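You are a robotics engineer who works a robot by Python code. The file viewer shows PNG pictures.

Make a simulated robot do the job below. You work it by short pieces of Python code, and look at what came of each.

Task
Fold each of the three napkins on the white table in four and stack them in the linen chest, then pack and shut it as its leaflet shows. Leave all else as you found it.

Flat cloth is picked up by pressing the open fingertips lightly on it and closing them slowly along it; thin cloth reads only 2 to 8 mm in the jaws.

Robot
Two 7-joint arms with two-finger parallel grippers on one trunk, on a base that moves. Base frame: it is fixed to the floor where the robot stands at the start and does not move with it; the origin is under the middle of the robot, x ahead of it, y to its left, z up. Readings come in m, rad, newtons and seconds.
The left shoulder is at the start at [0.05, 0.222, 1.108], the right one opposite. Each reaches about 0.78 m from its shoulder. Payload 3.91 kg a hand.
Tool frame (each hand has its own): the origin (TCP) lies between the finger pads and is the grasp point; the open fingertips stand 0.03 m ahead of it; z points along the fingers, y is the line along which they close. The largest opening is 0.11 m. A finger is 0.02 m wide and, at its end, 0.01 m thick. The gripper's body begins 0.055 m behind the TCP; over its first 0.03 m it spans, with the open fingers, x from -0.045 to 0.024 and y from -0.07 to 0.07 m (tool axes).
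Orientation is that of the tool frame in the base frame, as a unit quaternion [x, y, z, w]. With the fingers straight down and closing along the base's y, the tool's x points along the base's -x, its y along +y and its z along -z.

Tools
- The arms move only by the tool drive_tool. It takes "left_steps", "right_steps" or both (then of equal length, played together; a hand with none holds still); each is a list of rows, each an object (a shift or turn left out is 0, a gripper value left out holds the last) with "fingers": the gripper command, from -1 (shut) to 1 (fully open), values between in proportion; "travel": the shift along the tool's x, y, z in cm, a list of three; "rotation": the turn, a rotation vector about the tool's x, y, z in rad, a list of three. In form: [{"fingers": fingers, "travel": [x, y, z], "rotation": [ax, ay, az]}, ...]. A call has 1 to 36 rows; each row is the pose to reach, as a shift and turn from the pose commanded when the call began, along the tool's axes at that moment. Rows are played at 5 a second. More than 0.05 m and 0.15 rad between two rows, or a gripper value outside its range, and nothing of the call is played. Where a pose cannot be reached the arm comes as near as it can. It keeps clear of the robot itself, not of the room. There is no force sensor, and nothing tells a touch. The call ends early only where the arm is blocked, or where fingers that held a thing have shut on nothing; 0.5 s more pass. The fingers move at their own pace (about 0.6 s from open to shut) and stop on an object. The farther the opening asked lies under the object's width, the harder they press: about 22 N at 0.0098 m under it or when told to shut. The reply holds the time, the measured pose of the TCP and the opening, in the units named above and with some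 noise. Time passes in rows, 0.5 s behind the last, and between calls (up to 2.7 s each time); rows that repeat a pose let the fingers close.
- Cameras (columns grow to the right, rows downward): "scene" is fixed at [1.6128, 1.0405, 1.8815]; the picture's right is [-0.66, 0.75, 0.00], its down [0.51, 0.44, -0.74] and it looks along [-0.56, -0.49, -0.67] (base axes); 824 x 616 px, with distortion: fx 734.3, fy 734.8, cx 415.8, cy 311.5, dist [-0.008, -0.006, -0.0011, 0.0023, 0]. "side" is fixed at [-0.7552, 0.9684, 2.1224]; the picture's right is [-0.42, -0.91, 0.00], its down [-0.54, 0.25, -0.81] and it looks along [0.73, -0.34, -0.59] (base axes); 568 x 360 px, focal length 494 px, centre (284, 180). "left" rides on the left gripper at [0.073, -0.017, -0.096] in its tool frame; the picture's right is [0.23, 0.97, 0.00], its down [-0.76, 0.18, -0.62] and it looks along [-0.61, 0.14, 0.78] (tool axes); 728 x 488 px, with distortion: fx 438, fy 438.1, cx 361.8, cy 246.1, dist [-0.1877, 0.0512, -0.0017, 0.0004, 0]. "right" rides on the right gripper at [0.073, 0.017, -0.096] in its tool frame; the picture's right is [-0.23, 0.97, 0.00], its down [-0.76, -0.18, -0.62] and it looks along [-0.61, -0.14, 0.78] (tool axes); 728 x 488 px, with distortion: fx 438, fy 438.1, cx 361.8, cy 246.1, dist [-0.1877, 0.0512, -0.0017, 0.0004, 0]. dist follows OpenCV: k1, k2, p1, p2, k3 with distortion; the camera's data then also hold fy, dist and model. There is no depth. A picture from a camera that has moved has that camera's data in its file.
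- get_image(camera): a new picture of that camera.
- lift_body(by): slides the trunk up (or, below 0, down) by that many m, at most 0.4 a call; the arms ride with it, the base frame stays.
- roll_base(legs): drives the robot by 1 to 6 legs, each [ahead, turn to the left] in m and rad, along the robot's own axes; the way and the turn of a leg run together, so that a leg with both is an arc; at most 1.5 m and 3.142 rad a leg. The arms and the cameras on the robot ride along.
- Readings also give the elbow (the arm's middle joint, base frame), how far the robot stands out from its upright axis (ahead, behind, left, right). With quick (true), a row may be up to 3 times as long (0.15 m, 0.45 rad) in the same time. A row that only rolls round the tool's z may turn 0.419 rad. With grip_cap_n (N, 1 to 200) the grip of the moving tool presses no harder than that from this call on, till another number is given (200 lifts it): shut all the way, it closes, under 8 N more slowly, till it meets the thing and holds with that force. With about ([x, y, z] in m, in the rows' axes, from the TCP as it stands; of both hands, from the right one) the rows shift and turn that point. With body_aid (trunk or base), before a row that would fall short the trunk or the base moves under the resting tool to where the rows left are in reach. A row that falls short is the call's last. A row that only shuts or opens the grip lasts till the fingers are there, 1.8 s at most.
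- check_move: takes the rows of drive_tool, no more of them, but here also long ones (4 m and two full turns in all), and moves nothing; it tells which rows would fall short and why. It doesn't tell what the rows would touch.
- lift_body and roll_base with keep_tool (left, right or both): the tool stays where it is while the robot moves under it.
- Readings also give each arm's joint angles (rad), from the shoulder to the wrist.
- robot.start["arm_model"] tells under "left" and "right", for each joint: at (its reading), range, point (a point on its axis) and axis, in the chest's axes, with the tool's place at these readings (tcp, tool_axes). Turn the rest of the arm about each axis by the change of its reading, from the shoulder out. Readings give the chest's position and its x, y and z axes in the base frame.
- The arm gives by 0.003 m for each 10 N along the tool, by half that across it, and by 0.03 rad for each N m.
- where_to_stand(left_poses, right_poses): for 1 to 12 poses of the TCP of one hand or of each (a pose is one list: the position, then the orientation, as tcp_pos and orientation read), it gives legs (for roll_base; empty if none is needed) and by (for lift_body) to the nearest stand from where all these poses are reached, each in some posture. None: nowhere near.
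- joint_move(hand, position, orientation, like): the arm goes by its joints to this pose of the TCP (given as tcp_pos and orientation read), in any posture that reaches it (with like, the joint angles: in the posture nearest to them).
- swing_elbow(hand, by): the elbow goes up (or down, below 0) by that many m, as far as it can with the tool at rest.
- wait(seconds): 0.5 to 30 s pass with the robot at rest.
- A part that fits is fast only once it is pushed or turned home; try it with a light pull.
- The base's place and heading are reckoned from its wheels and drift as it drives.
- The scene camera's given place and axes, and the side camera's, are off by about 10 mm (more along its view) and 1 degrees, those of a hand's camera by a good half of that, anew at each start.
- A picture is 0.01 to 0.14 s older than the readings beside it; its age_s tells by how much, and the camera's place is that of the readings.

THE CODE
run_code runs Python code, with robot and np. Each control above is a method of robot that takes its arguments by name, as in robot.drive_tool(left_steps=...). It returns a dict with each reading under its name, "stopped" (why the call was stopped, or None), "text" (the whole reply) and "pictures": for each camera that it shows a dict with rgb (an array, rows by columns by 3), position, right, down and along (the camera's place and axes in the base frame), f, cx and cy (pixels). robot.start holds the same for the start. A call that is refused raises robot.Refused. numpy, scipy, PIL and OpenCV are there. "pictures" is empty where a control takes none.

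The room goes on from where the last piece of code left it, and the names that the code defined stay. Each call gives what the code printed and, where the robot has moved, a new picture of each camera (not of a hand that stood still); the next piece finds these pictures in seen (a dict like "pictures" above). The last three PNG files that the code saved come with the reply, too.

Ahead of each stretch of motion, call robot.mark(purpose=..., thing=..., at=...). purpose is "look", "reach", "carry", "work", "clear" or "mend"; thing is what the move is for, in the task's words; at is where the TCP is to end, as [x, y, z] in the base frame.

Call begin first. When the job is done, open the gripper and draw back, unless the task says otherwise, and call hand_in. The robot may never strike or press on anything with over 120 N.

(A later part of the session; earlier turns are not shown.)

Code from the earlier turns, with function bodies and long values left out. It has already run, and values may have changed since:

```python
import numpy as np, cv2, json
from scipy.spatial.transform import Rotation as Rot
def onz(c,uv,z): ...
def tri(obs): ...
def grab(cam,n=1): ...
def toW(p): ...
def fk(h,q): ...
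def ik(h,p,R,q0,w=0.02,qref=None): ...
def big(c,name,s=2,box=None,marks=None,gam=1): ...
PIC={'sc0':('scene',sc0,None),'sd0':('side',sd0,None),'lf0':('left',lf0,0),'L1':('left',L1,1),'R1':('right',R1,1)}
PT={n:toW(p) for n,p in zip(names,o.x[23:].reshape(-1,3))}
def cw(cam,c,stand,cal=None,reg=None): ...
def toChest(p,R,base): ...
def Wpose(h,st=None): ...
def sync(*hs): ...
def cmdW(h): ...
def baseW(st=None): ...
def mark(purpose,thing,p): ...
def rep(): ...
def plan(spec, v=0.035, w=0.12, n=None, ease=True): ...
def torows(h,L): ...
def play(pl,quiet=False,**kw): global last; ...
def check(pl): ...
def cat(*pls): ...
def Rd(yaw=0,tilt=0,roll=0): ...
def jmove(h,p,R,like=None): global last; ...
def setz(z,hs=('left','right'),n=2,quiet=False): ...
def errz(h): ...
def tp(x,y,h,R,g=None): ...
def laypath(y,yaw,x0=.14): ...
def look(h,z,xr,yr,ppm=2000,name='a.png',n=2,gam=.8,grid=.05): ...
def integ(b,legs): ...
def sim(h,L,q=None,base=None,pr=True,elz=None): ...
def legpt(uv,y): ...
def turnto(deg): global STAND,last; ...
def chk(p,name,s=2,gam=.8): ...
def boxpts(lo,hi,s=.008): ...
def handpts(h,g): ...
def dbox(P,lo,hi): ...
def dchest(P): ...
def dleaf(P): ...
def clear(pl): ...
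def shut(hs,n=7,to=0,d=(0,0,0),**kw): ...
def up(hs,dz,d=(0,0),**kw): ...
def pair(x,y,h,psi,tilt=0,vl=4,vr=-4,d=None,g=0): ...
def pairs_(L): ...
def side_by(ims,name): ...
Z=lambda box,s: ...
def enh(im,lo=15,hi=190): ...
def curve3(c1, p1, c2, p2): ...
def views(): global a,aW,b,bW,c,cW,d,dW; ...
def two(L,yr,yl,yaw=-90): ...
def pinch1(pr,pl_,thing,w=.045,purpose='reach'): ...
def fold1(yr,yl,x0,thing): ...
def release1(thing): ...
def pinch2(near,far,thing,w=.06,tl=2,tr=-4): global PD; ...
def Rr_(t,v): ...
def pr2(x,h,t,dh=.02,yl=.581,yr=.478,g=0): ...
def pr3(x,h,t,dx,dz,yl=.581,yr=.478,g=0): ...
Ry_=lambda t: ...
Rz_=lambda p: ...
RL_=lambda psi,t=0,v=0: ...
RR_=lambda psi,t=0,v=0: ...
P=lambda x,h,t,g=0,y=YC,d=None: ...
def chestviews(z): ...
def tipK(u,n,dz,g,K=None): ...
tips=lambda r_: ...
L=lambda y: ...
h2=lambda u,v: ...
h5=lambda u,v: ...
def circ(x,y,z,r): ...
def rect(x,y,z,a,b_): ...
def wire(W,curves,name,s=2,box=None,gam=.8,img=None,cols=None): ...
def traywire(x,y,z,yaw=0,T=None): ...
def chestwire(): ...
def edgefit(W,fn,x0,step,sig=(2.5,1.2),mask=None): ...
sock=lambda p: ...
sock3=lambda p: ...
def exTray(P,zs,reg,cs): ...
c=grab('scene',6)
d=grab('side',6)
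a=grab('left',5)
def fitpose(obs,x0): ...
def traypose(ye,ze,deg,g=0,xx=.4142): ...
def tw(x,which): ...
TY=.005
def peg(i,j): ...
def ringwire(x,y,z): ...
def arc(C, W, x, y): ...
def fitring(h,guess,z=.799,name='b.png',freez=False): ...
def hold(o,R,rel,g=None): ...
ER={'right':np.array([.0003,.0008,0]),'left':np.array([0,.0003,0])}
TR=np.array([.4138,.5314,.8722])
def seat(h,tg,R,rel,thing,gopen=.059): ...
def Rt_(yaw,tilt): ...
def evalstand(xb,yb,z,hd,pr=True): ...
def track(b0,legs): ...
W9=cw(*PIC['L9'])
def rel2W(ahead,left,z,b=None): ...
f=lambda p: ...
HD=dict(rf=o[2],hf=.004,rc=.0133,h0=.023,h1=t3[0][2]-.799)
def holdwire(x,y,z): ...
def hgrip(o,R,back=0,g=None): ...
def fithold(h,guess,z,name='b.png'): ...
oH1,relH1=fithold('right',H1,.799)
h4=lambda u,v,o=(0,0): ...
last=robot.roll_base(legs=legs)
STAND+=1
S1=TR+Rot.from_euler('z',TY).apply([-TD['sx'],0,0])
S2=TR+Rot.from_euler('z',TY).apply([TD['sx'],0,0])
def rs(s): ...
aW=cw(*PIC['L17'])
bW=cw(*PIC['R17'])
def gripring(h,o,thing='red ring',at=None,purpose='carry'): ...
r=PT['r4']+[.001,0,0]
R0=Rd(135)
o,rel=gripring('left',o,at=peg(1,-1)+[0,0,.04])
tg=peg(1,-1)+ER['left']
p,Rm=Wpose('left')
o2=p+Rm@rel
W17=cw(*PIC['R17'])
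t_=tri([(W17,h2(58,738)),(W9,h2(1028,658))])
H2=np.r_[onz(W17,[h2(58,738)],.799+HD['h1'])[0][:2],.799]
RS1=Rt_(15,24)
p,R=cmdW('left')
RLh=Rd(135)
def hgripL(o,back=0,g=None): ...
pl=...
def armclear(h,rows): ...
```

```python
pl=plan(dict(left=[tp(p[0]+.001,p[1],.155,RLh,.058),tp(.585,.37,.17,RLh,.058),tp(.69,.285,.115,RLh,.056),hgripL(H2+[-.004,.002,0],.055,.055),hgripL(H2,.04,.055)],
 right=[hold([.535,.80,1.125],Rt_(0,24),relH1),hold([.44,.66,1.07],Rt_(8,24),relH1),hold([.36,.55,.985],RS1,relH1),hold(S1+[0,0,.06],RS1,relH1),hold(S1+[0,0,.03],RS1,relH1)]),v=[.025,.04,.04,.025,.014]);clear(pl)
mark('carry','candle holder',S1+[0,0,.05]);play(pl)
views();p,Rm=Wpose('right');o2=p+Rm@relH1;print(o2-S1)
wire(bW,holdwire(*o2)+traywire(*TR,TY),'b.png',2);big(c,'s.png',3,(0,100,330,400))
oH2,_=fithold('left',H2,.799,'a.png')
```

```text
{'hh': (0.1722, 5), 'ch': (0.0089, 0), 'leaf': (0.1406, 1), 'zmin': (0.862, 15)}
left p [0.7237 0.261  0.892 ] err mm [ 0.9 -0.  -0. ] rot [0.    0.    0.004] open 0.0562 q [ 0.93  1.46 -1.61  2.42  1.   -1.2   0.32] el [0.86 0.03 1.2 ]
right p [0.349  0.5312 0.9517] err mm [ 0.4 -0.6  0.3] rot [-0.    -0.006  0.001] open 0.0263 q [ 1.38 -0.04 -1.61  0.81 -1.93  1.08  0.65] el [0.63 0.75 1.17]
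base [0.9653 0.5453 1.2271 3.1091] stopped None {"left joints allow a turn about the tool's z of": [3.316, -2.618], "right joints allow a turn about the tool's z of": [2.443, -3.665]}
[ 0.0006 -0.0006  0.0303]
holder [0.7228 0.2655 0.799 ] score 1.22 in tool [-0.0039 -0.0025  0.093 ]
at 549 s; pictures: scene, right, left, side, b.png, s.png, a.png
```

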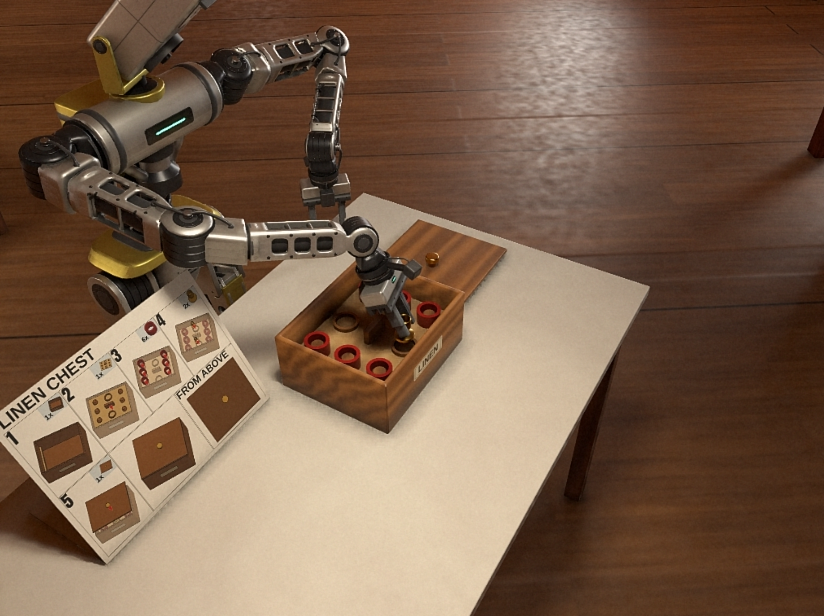

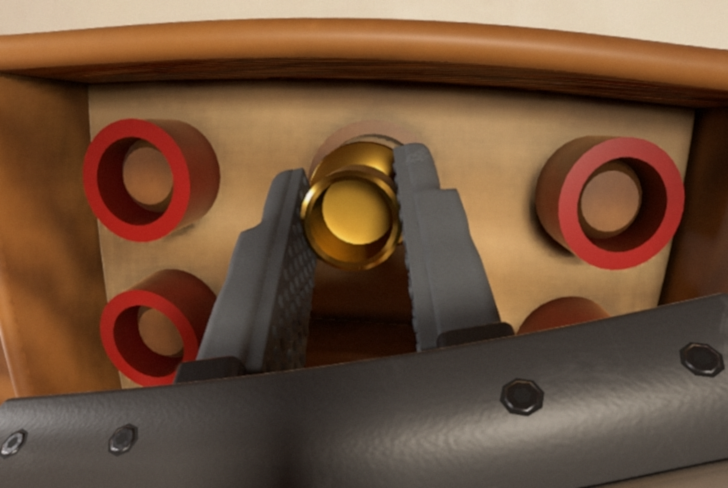

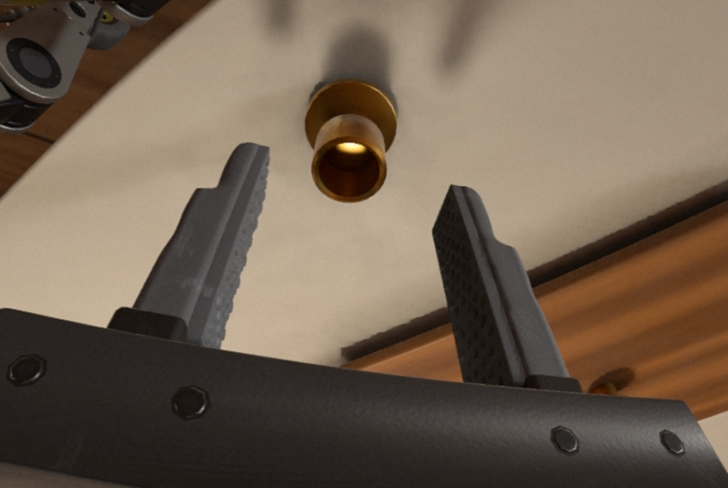

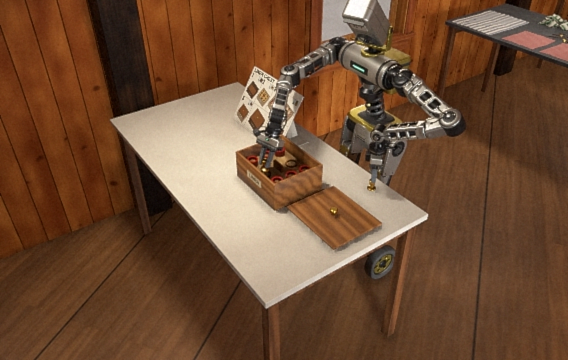

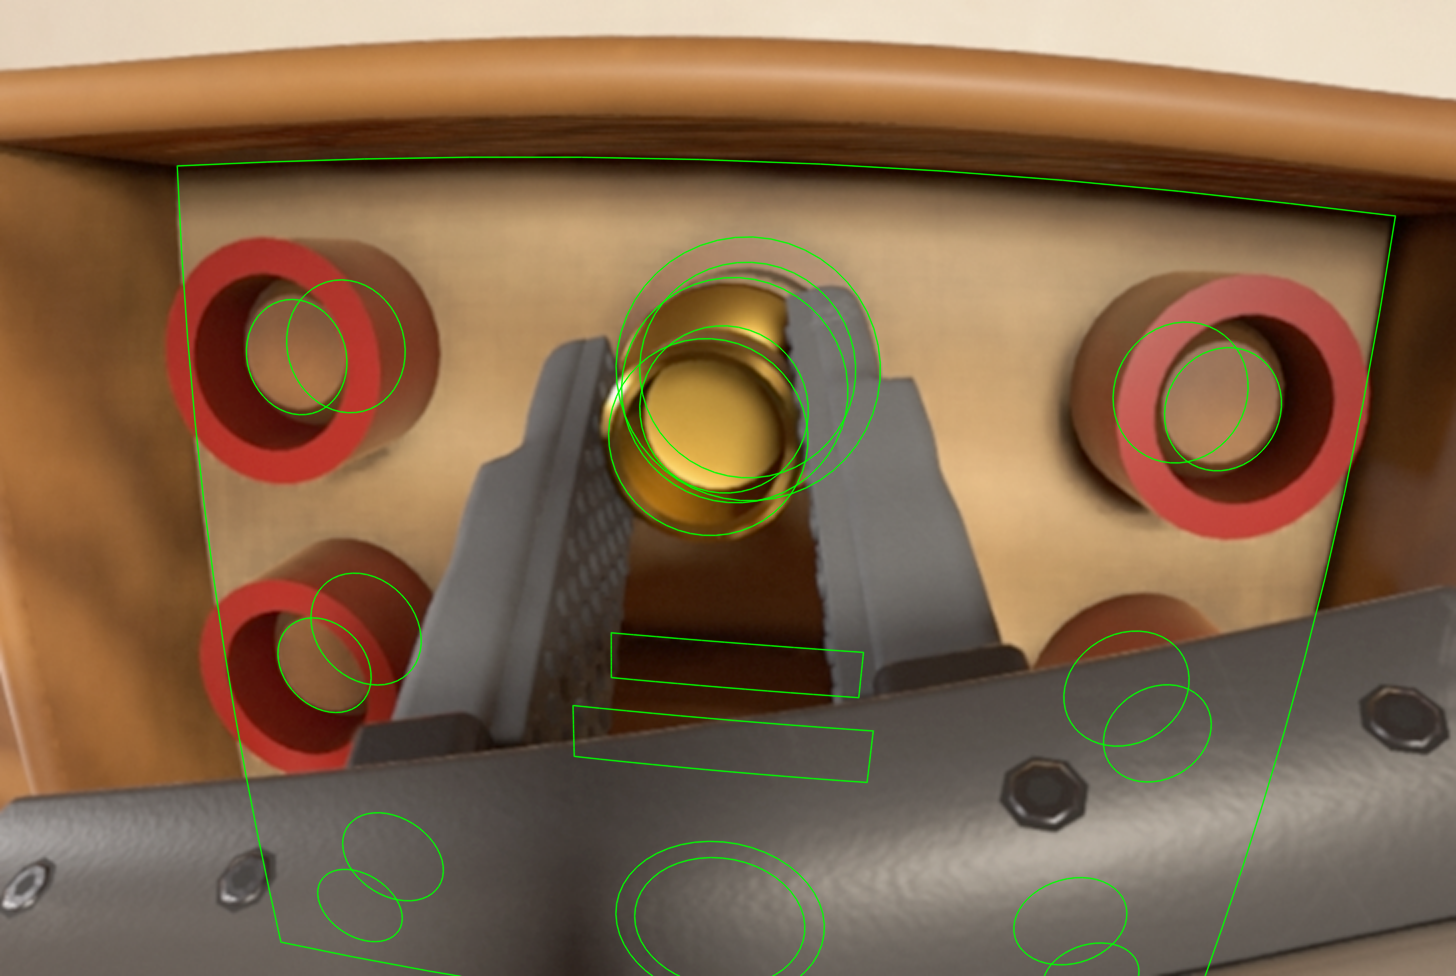

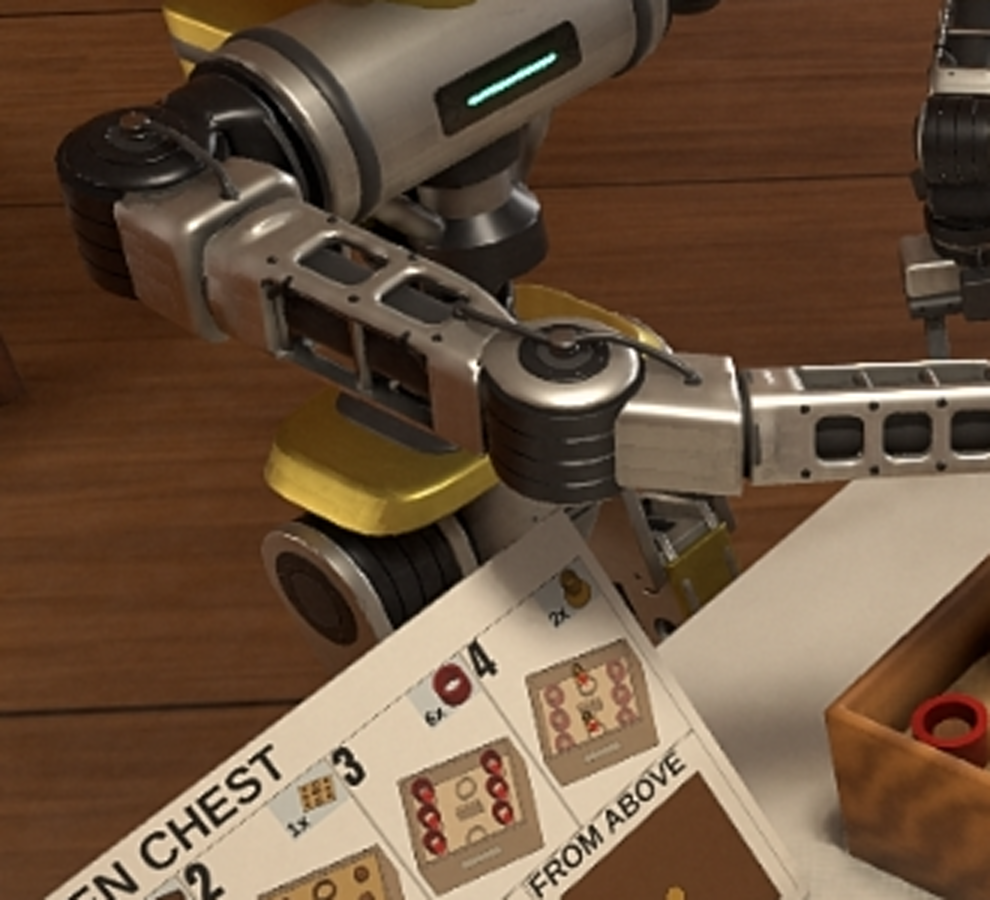

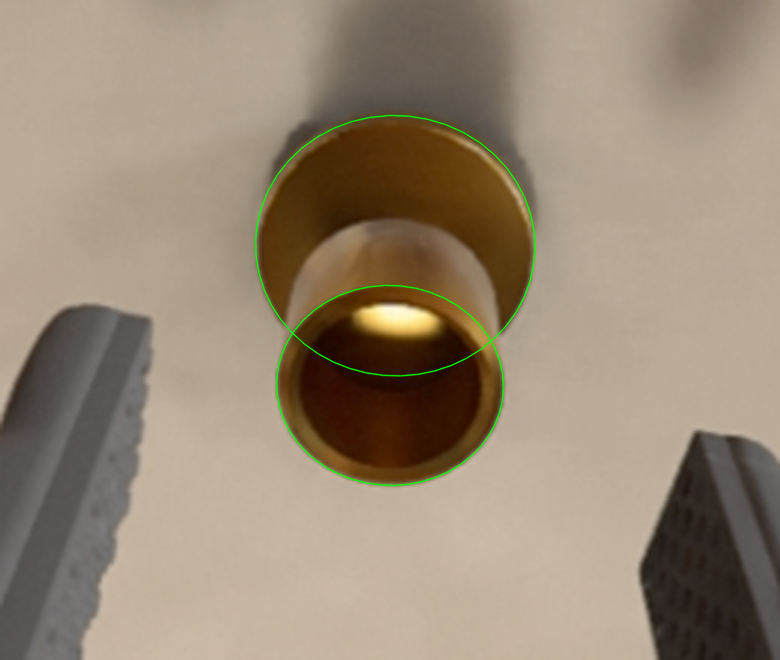

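```python
tg=S1+[-.0003,.0005,0];Hc=oH2+[-.0005,0,0]
pl=plan(dict(right=[hold(tg+[0,0,.013],RS1,relH1),hold(tg+[0,0,.0004],RS1,relH1)],left=[hgripL(Hc,.018,.052),hgripL(Hc,0,.048)]),v=[.011,.007]);check(pl);play(pl)
p,Rm=Wpose('right');print(p+Rm@relH1-S1)
b=grab('right',3);bW=cw('right',b,STAND);wire(bW,traywire(*TR,TY)[15:17],'b.png',4,(260,90,470,290));oH2,_=fithold('left',oH2,.799,'a.png')
```

```text
6 every row is in reach
left p [0.723  0.2658 0.8524] err mm [0.7 0.3 0.4] rot [ 0.001 -0.002  0.003] open 0.0474 q [ 0.86  1.37 -1.65  2.33  0.89 -1.14  0.36] el [0.84 0.04 1.18]
right p [0.3484 0.5323 0.9221] err mm [ 0.1 -0.   0.3] rot [-0.001 -0.004  0.001] open 0.0263 q [ 1.33 -0.06 -1.63  0.74 -1.95  1.02  0.62] el [0.63 0.74 1.16]
base [0.9654 0.5454 1.2271 3.1091] stopped None {"left joints allow a turn about the tool's z of": [3.316, -2.618], "right joints allow a turn about the tool's z of": [2.443, -3.665]}
[-0.      0.0004  0.0007]
holder [0.7225 0.2655 0.799 ] score 1.21 in tool [-0.0002  0.0006  0.0534]
at 551 s; pictures: scene, right, left, side, b.png, a.png
```

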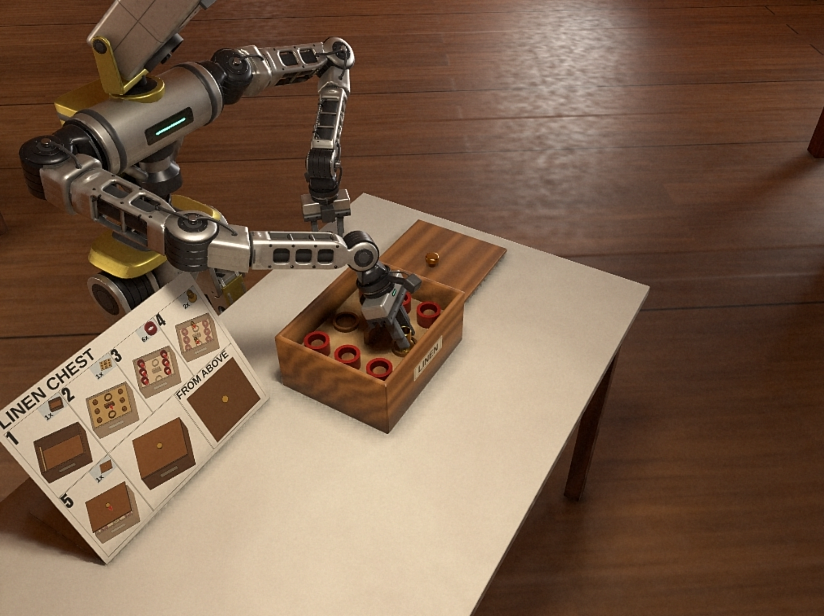

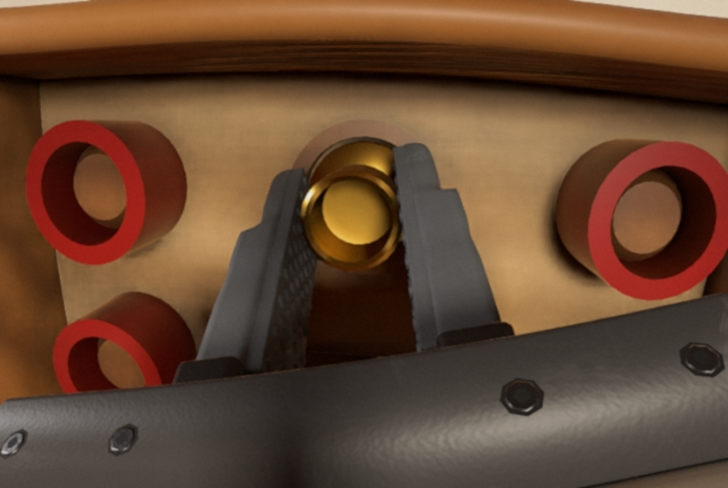

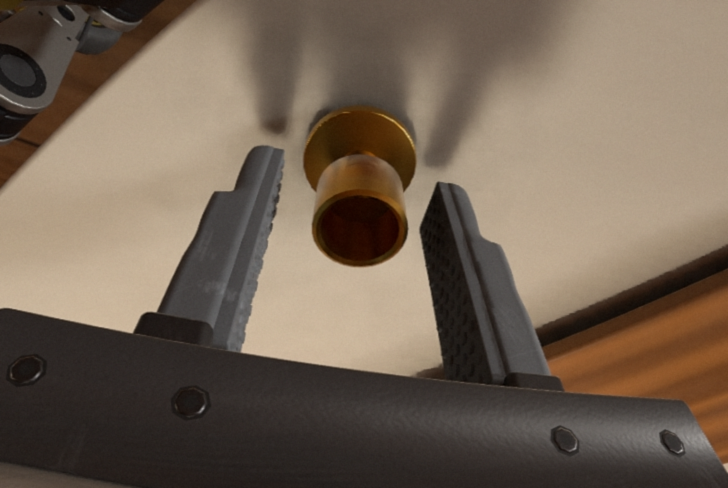

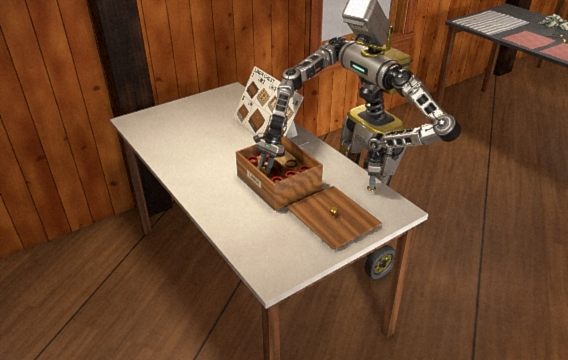

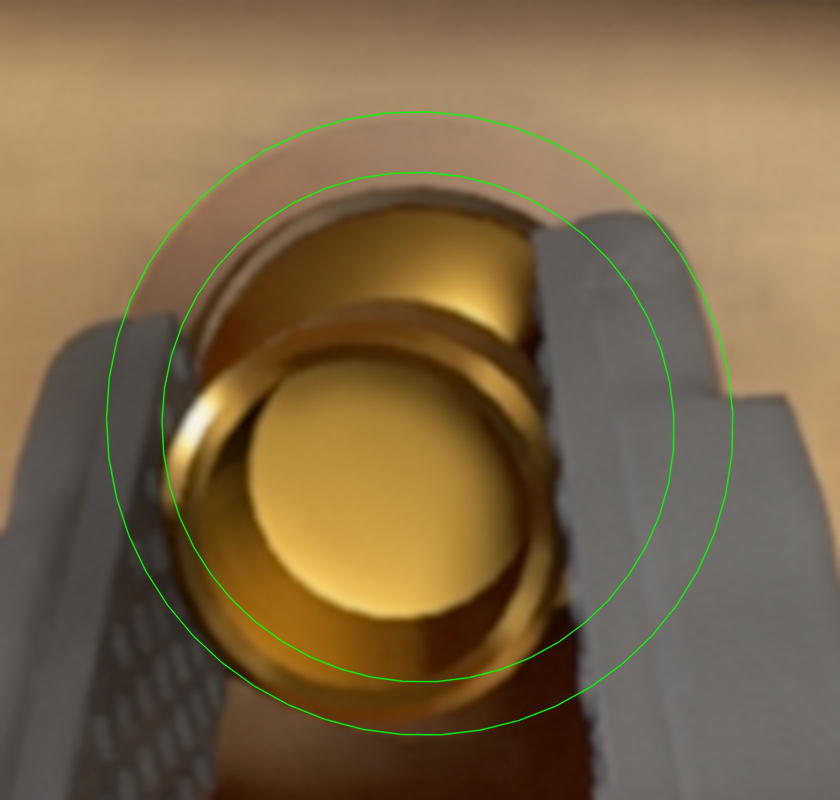

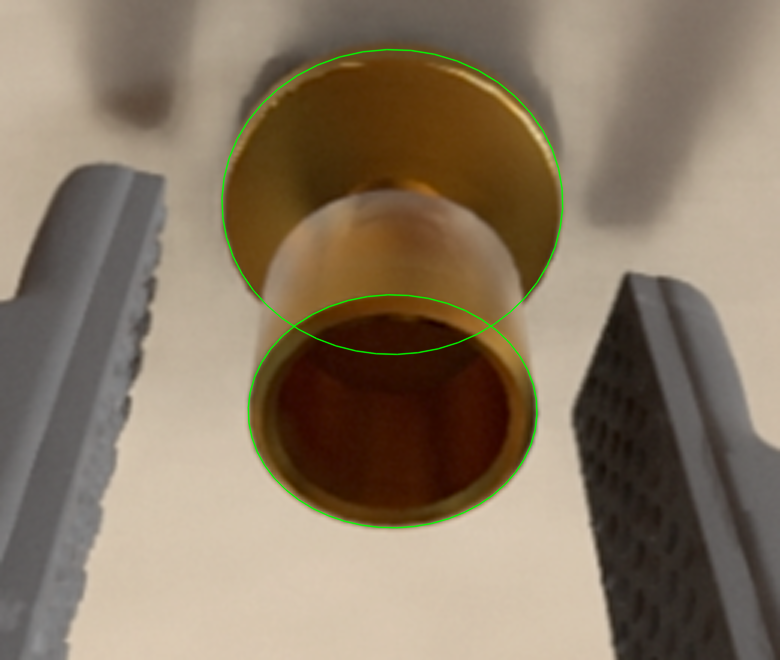

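```python
pr,Rr=cmdW('right');pL,RL=cmdW('left')
mark('clear','candle holder',pr+[0,0,.05])
play(dict(right=[(pr,Rr,.036),(pr+[.0005,0,.002],Rr,.046),(pr-Rr[:,2]*.012,Rr,.046),(pr-Rr[:,2]*.03,Rr,.046)],left=[(pL,RL,.036),(pL+[-.0004,-.0003,0],RL,.02),(pL+[-.0004,-.0003,0],RL,.015),(pL+[-.0004,-.0003,0],RL,.015)]))
b=grab('right',3);big(b,'c.png',1.5,gam=.7)
oH2,relH2=fithold('left',oH2,.799,'a.png')
tg=S2+ER['left'];pr,Rr=cmdW('right')
pl=plan(dict(right=[(pr+[.012,.004,.055],Rr,.044),tp(.39,.66,.22,Rt_(-25,14),.036),tp(.412,.76,.225,Rt_(-70,4),.026),tp(.414,.775,.22,Rd(-90),.02),tp(.414,.775,.22,Rd(-90),.02),tp(.414,.775,.22,Rd(-90),.02)],
 left=[hold(oH2+[-.003,.002,.035],RLh,relH2),hold([.665,.32,.925],RLh,relH2),hold([.57,.44,.965],RLh,relH2),hold(tg+[.006,-.007,.085],RLh,relH2),hold(tg+[0,0,.05],RLh,relH2),hold(tg+[0,0,.02],RLh,relH2)]),v=[.02,.036,.036,.032,.018,.012]);check(pl);clear(pl)
print(min((p_+R_@relH2)[2] for p_,R_,g_ in pl['left'] if .507<(p_+R_@relH2)[0]<.58),min(x[0] for x in armclear('right',pl['right'])))
```

```text
left p [0.7225 0.2655 0.8524] err mm [0.6 0.3 0.4] rot [ 0.001 -0.002  0.004] open 0.0263 q [ 0.86  1.37 -1.65  2.33  0.89 -1.14  0.36] el [0.84 0.04 1.18]
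right p [0.3607 0.5355 0.9494] err mm [ 0.6 -0.   0.2] rot [ 0.001 -0.001 -0.001] open 0.0462 q [ 1.38  0.02 -1.63  0.92 -1.96  1.08  0.72] el [0.63 0.76 1.17]
base [0.9653 0.5454 1.2271 3.1091] stopped None {"left joints allow a turn about the tool's z of": [3.316, -2.618], "right joints allow a turn about the tool's z of": [2.443, -3.665]}
holder [0.7228 0.2656 0.799 ] score 0.97 in tool [ 0.0001 -0.0002  0.0534]
25 every row is in reach
{'hh': (0.1205, 21), 'ch': (0.03, 22), 'leaf': (0.1213, 24), 'zmin': (0.8278, 0)}
0.9631476552247386 0.12
at 552 s; pictures: scene, right, left, side, c.png, a.png
```

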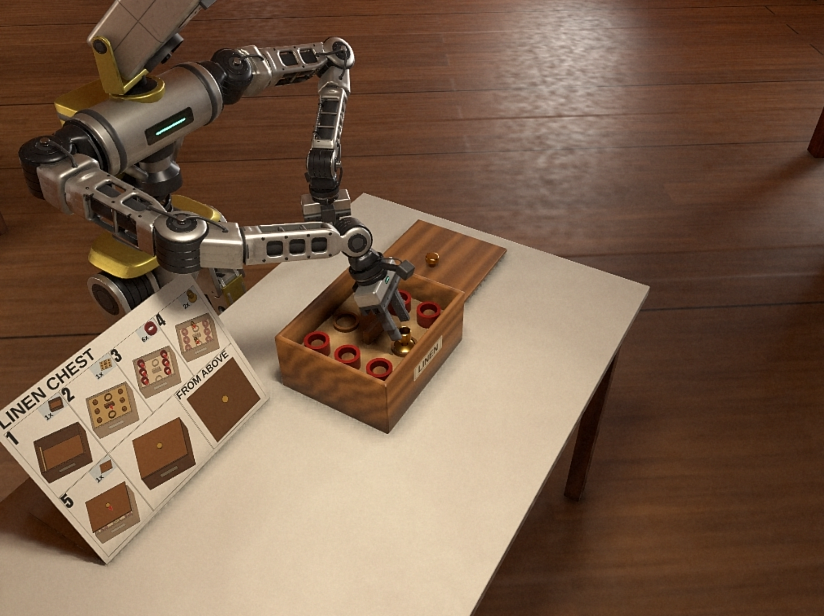

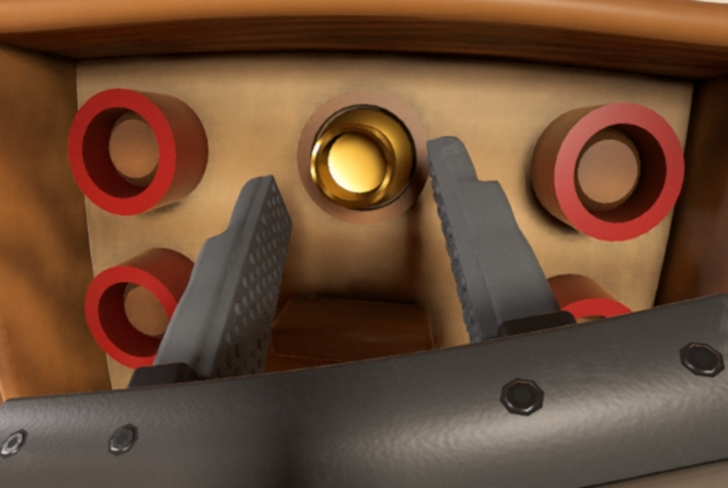

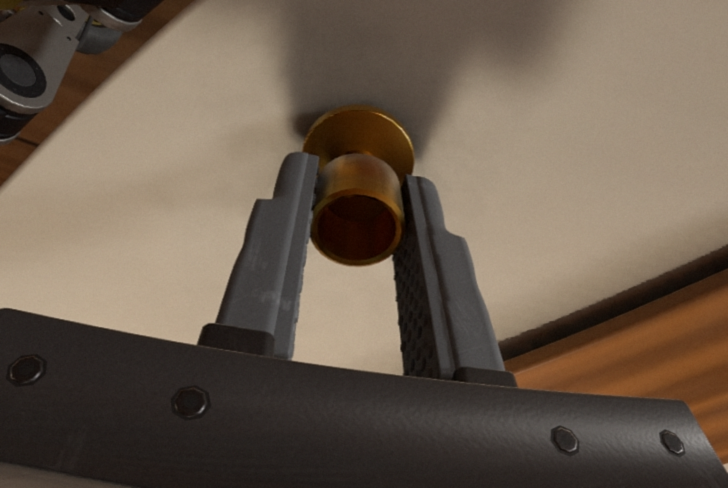

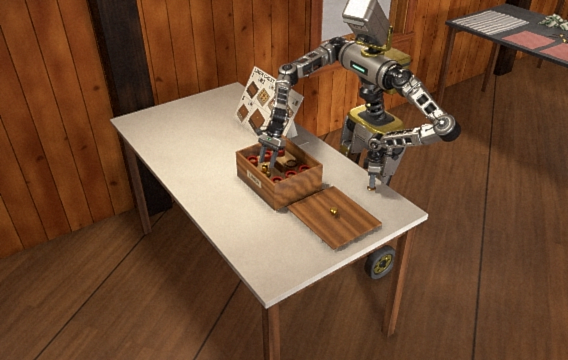

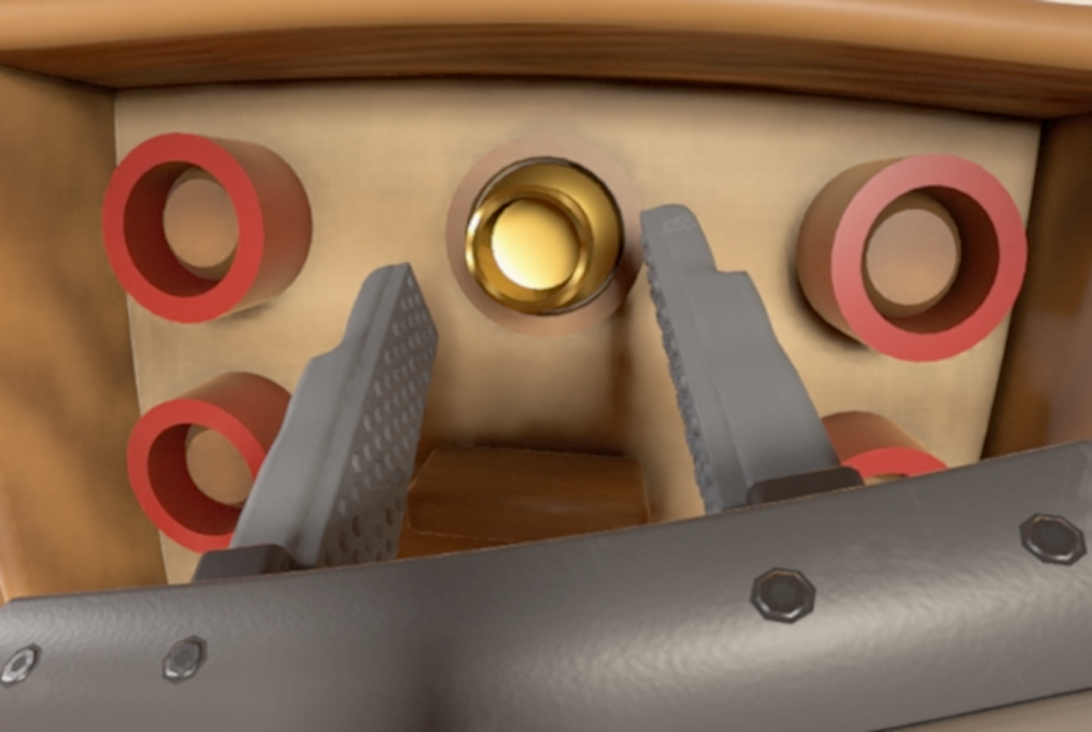

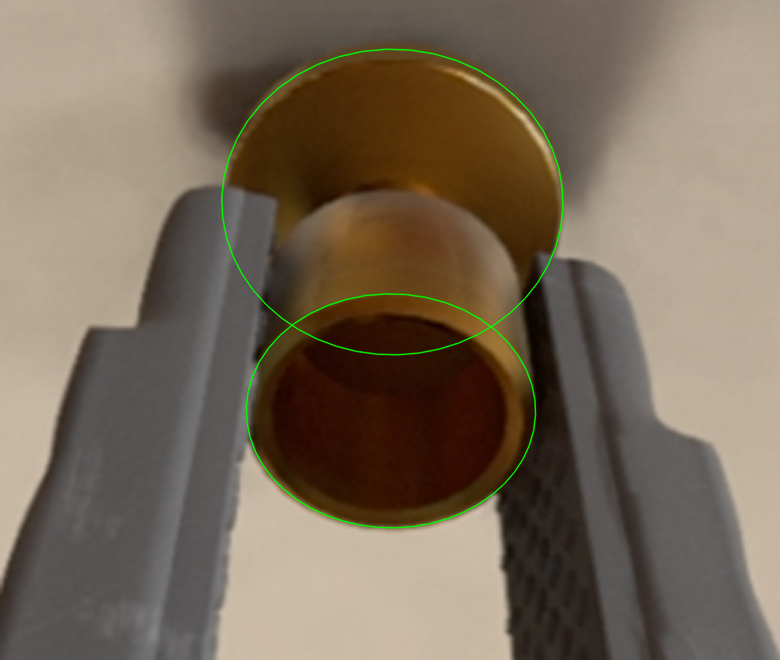

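```python
print(tg,S2,ER,o2,relH2)
rep()
```

```text
[0.4848 0.5314 0.8722] [0.4848 0.5318 0.8722] {'right': array([0.0003, 0.0008, 0.    ]), 'left': array([ 0.    , -0.0004,  0.    ])} [0.3434 0.5304 0.9025] [ 0.0001 -0.0002  0.0534]
left p [0.7225 0.2655 0.8524] err mm [0.6 0.3 0.4] rot [ 0.001 -0.002  0.004] open 0.0263 q [ 0.86  1.37 -1.65  2.33  0.89 -1.14  0.36] el [0.84 0.04 1.18]
right p [0.3607 0.5355 0.9494] err mm [ 0.6 -0.   0.2] rot [ 0.001 -0.001 -0.001] open 0.0462 q [ 1.38  0.02 -1.63  0.92 -1.96  1.08  0.72] el [0.63 0.76 1.17]
base [0.9653 0.5454 1.2271 3.1091] stopped None {"left joints allow a turn about the tool's z of": [3.316, -2.618], "right joints allow a turn about the tool's z of": [2.443, -3.665]}
at 552 s; pictures: none, as the robot has not moved
```

```python
mark('carry','candle holder',S2+[0,0,.05]);play(pl)
views()
p,R=Wpose('left');oo=p+R@relH2;print(oo)
wire(aW,holdwire(*oo)+traywire(*TR,TY),'a.png',2,gam=.7)
wire(bW,holdwire(*oo)+traywire(*TR,TY),'b.png',2,gam=.7)
big(a,'c.png',2,gam=.7)
```

```text
left p [0.4842 0.5316 0.945 ] err mm [-0.4  0.3 -0.6] rot [0.    0.    0.004] open 0.0263 q [ 1.31  0.25 -1.5   1.36  1.32 -1.52  0.35] el [0.62 0.28 1.15]
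right p [0.414  0.7745 1.0499] err mm [-0.  -0.5 -0.1] rot [ 0.003 -0.004  0.004] open 0.0204 q [ 1.51  0.55 -1.42  1.18 -1.66  1.67  2.15] el [0.66 0.92 1.22]
base [0.9653 0.5453 1.2278 3.1091] stopped None {"left joints allow a turn about the tool's z of": [3.316, -2.967], "right joints allow a turn about the tool's z of": [0.873, -5.061]}
[0.4844 0.5316 0.8916]
at 558 s; pictures: scene, right, left, side, a.png, b.png, c.png
```

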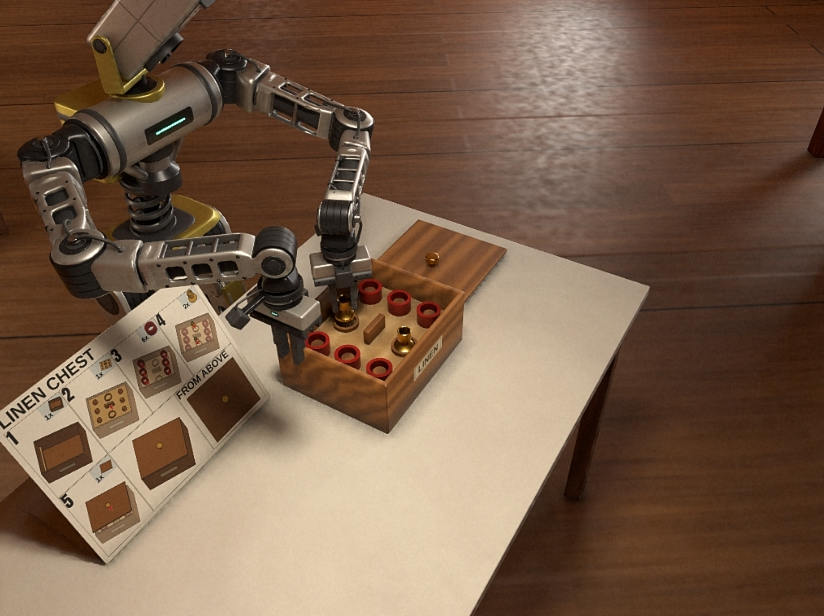

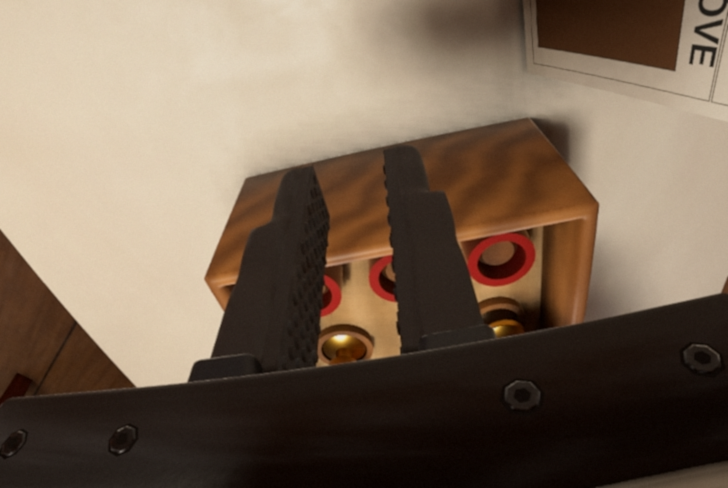

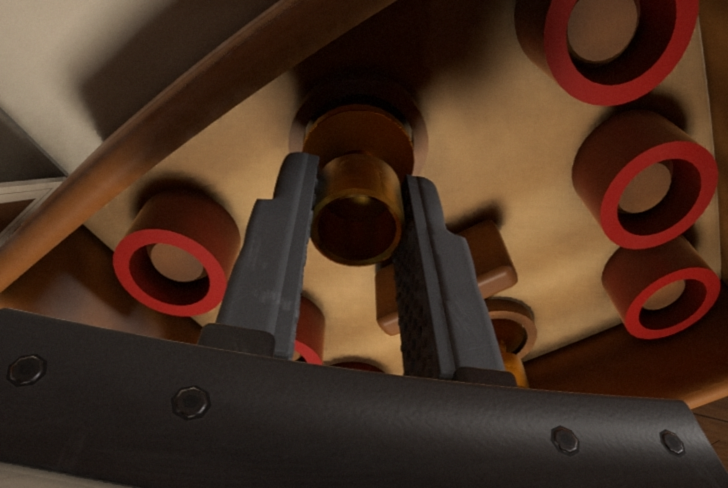

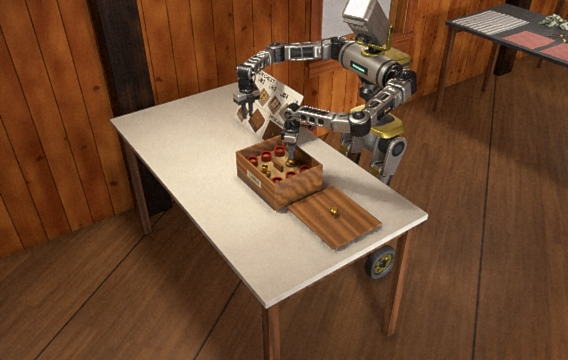

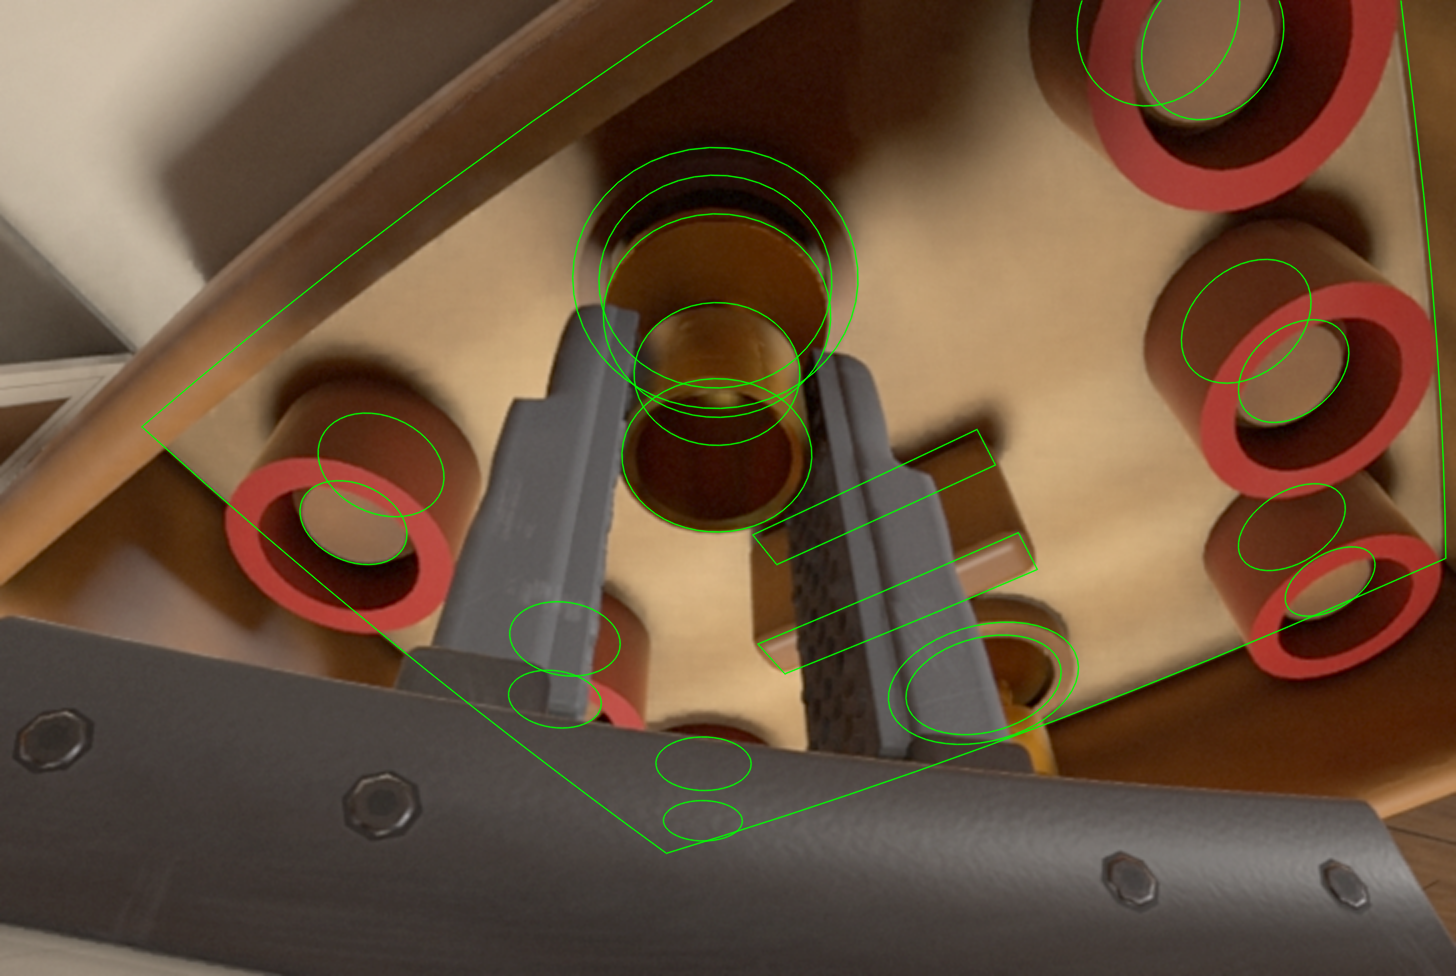

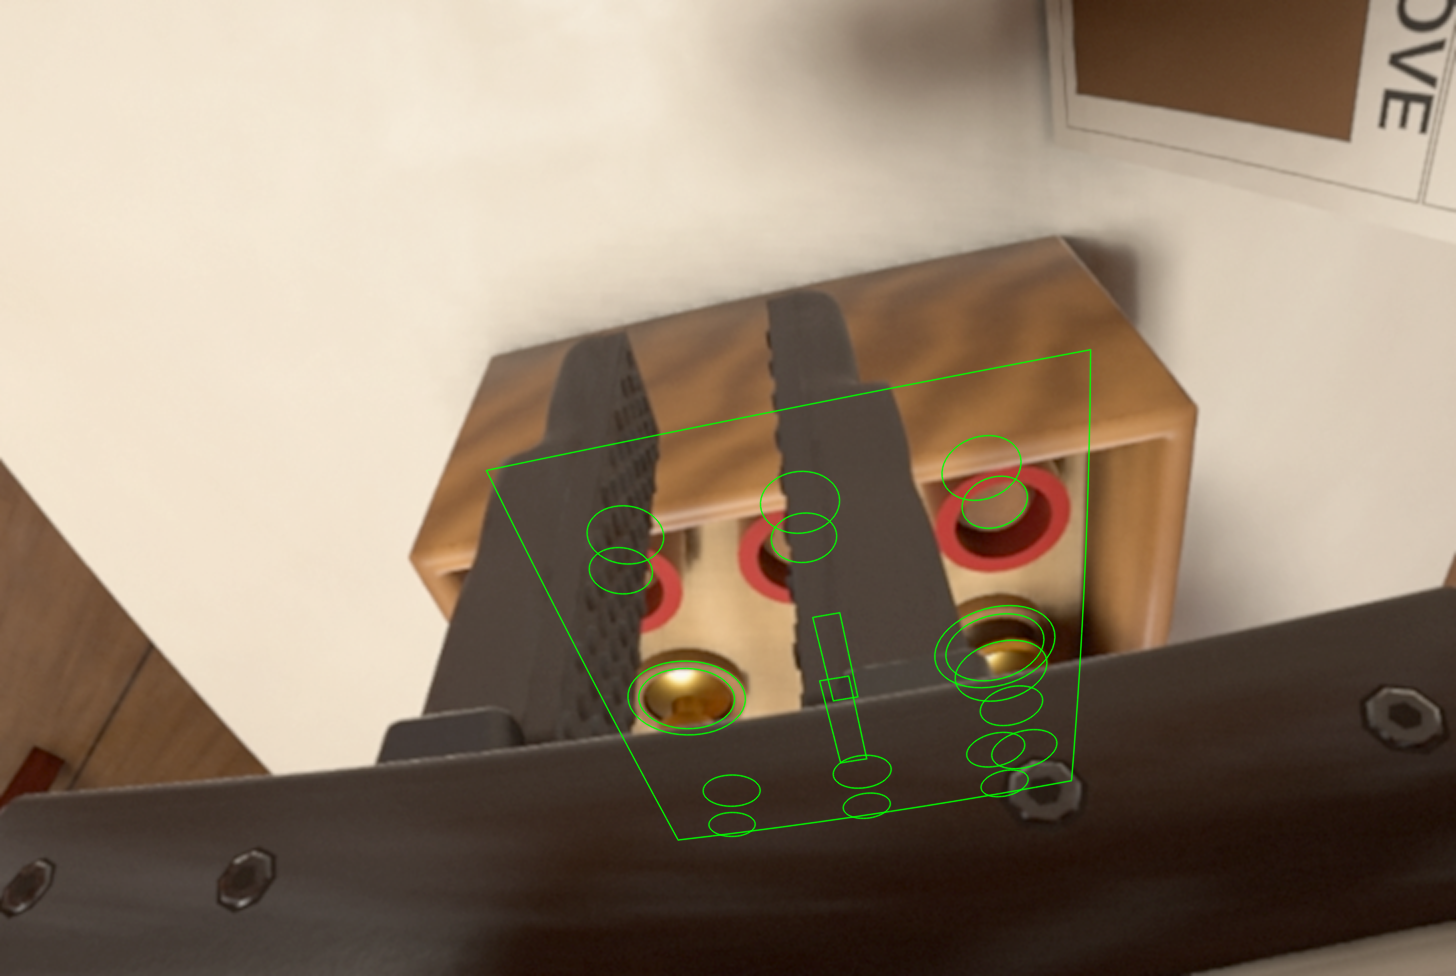

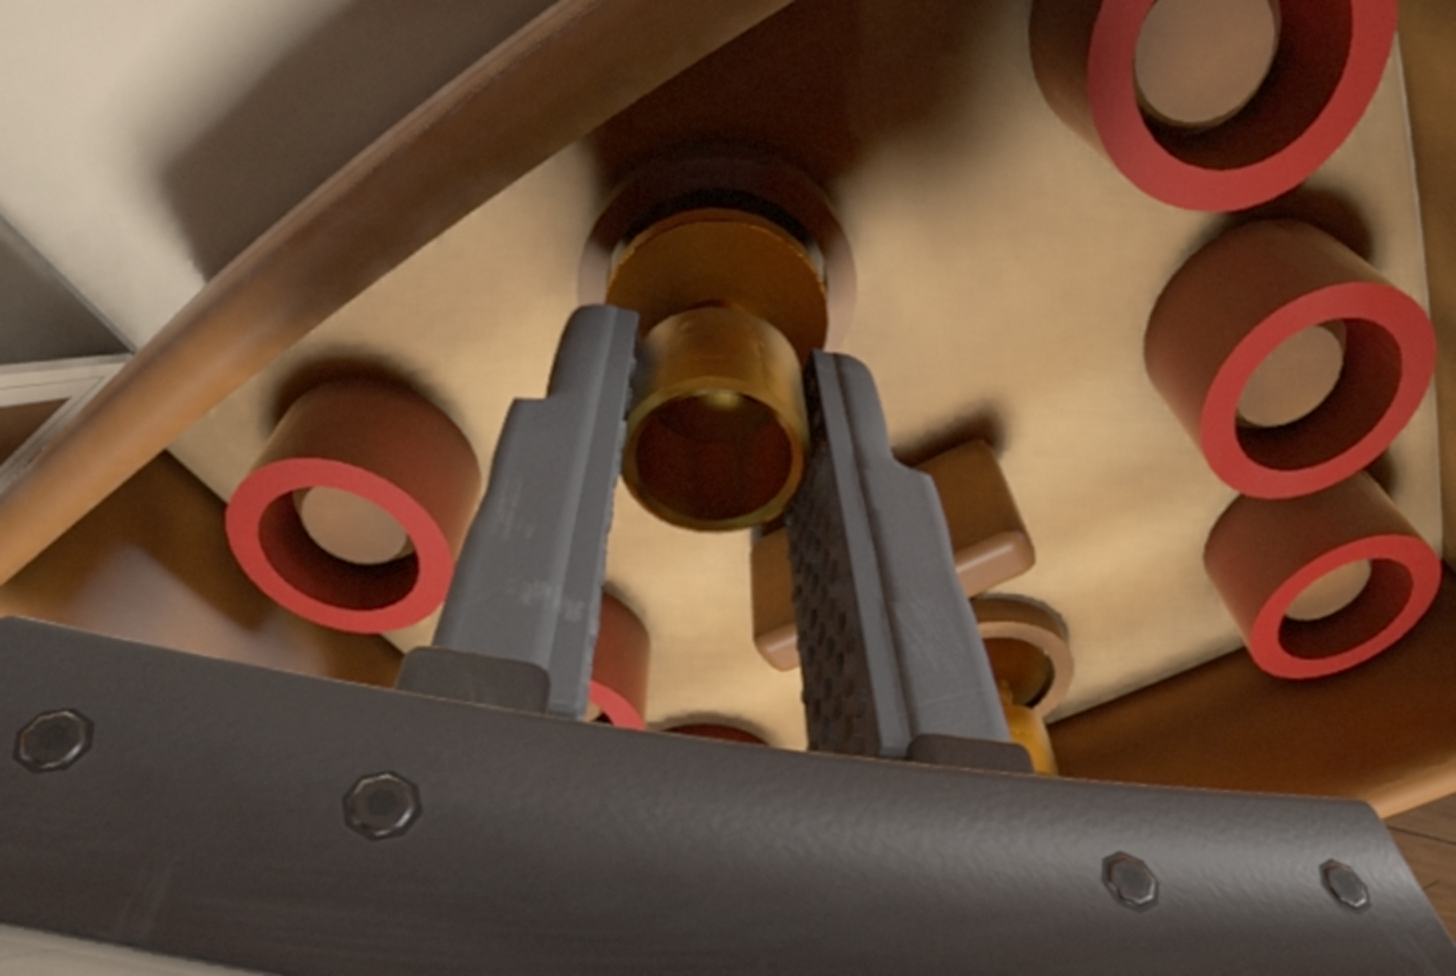

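```python
seat('left',tg,RLh,relH2,'candle holder',gopen=.045)
views()
wire(aW,holdwire(*S2)+traywire(*TR,TY),'a.png',2,gam=.7)
big(c,'b.png',4,(260,190,530,440),gam=.8)
big(d,'c.png',6,(220,110,400,260),gam=.8)
```

```text
seat err mm [-0.5  0.3  0.1] bottom [0.4843 0.5318 0.8726] open 0.0263
at 561 s; pictures: scene, left, side, a.png, b.png, c.png
```

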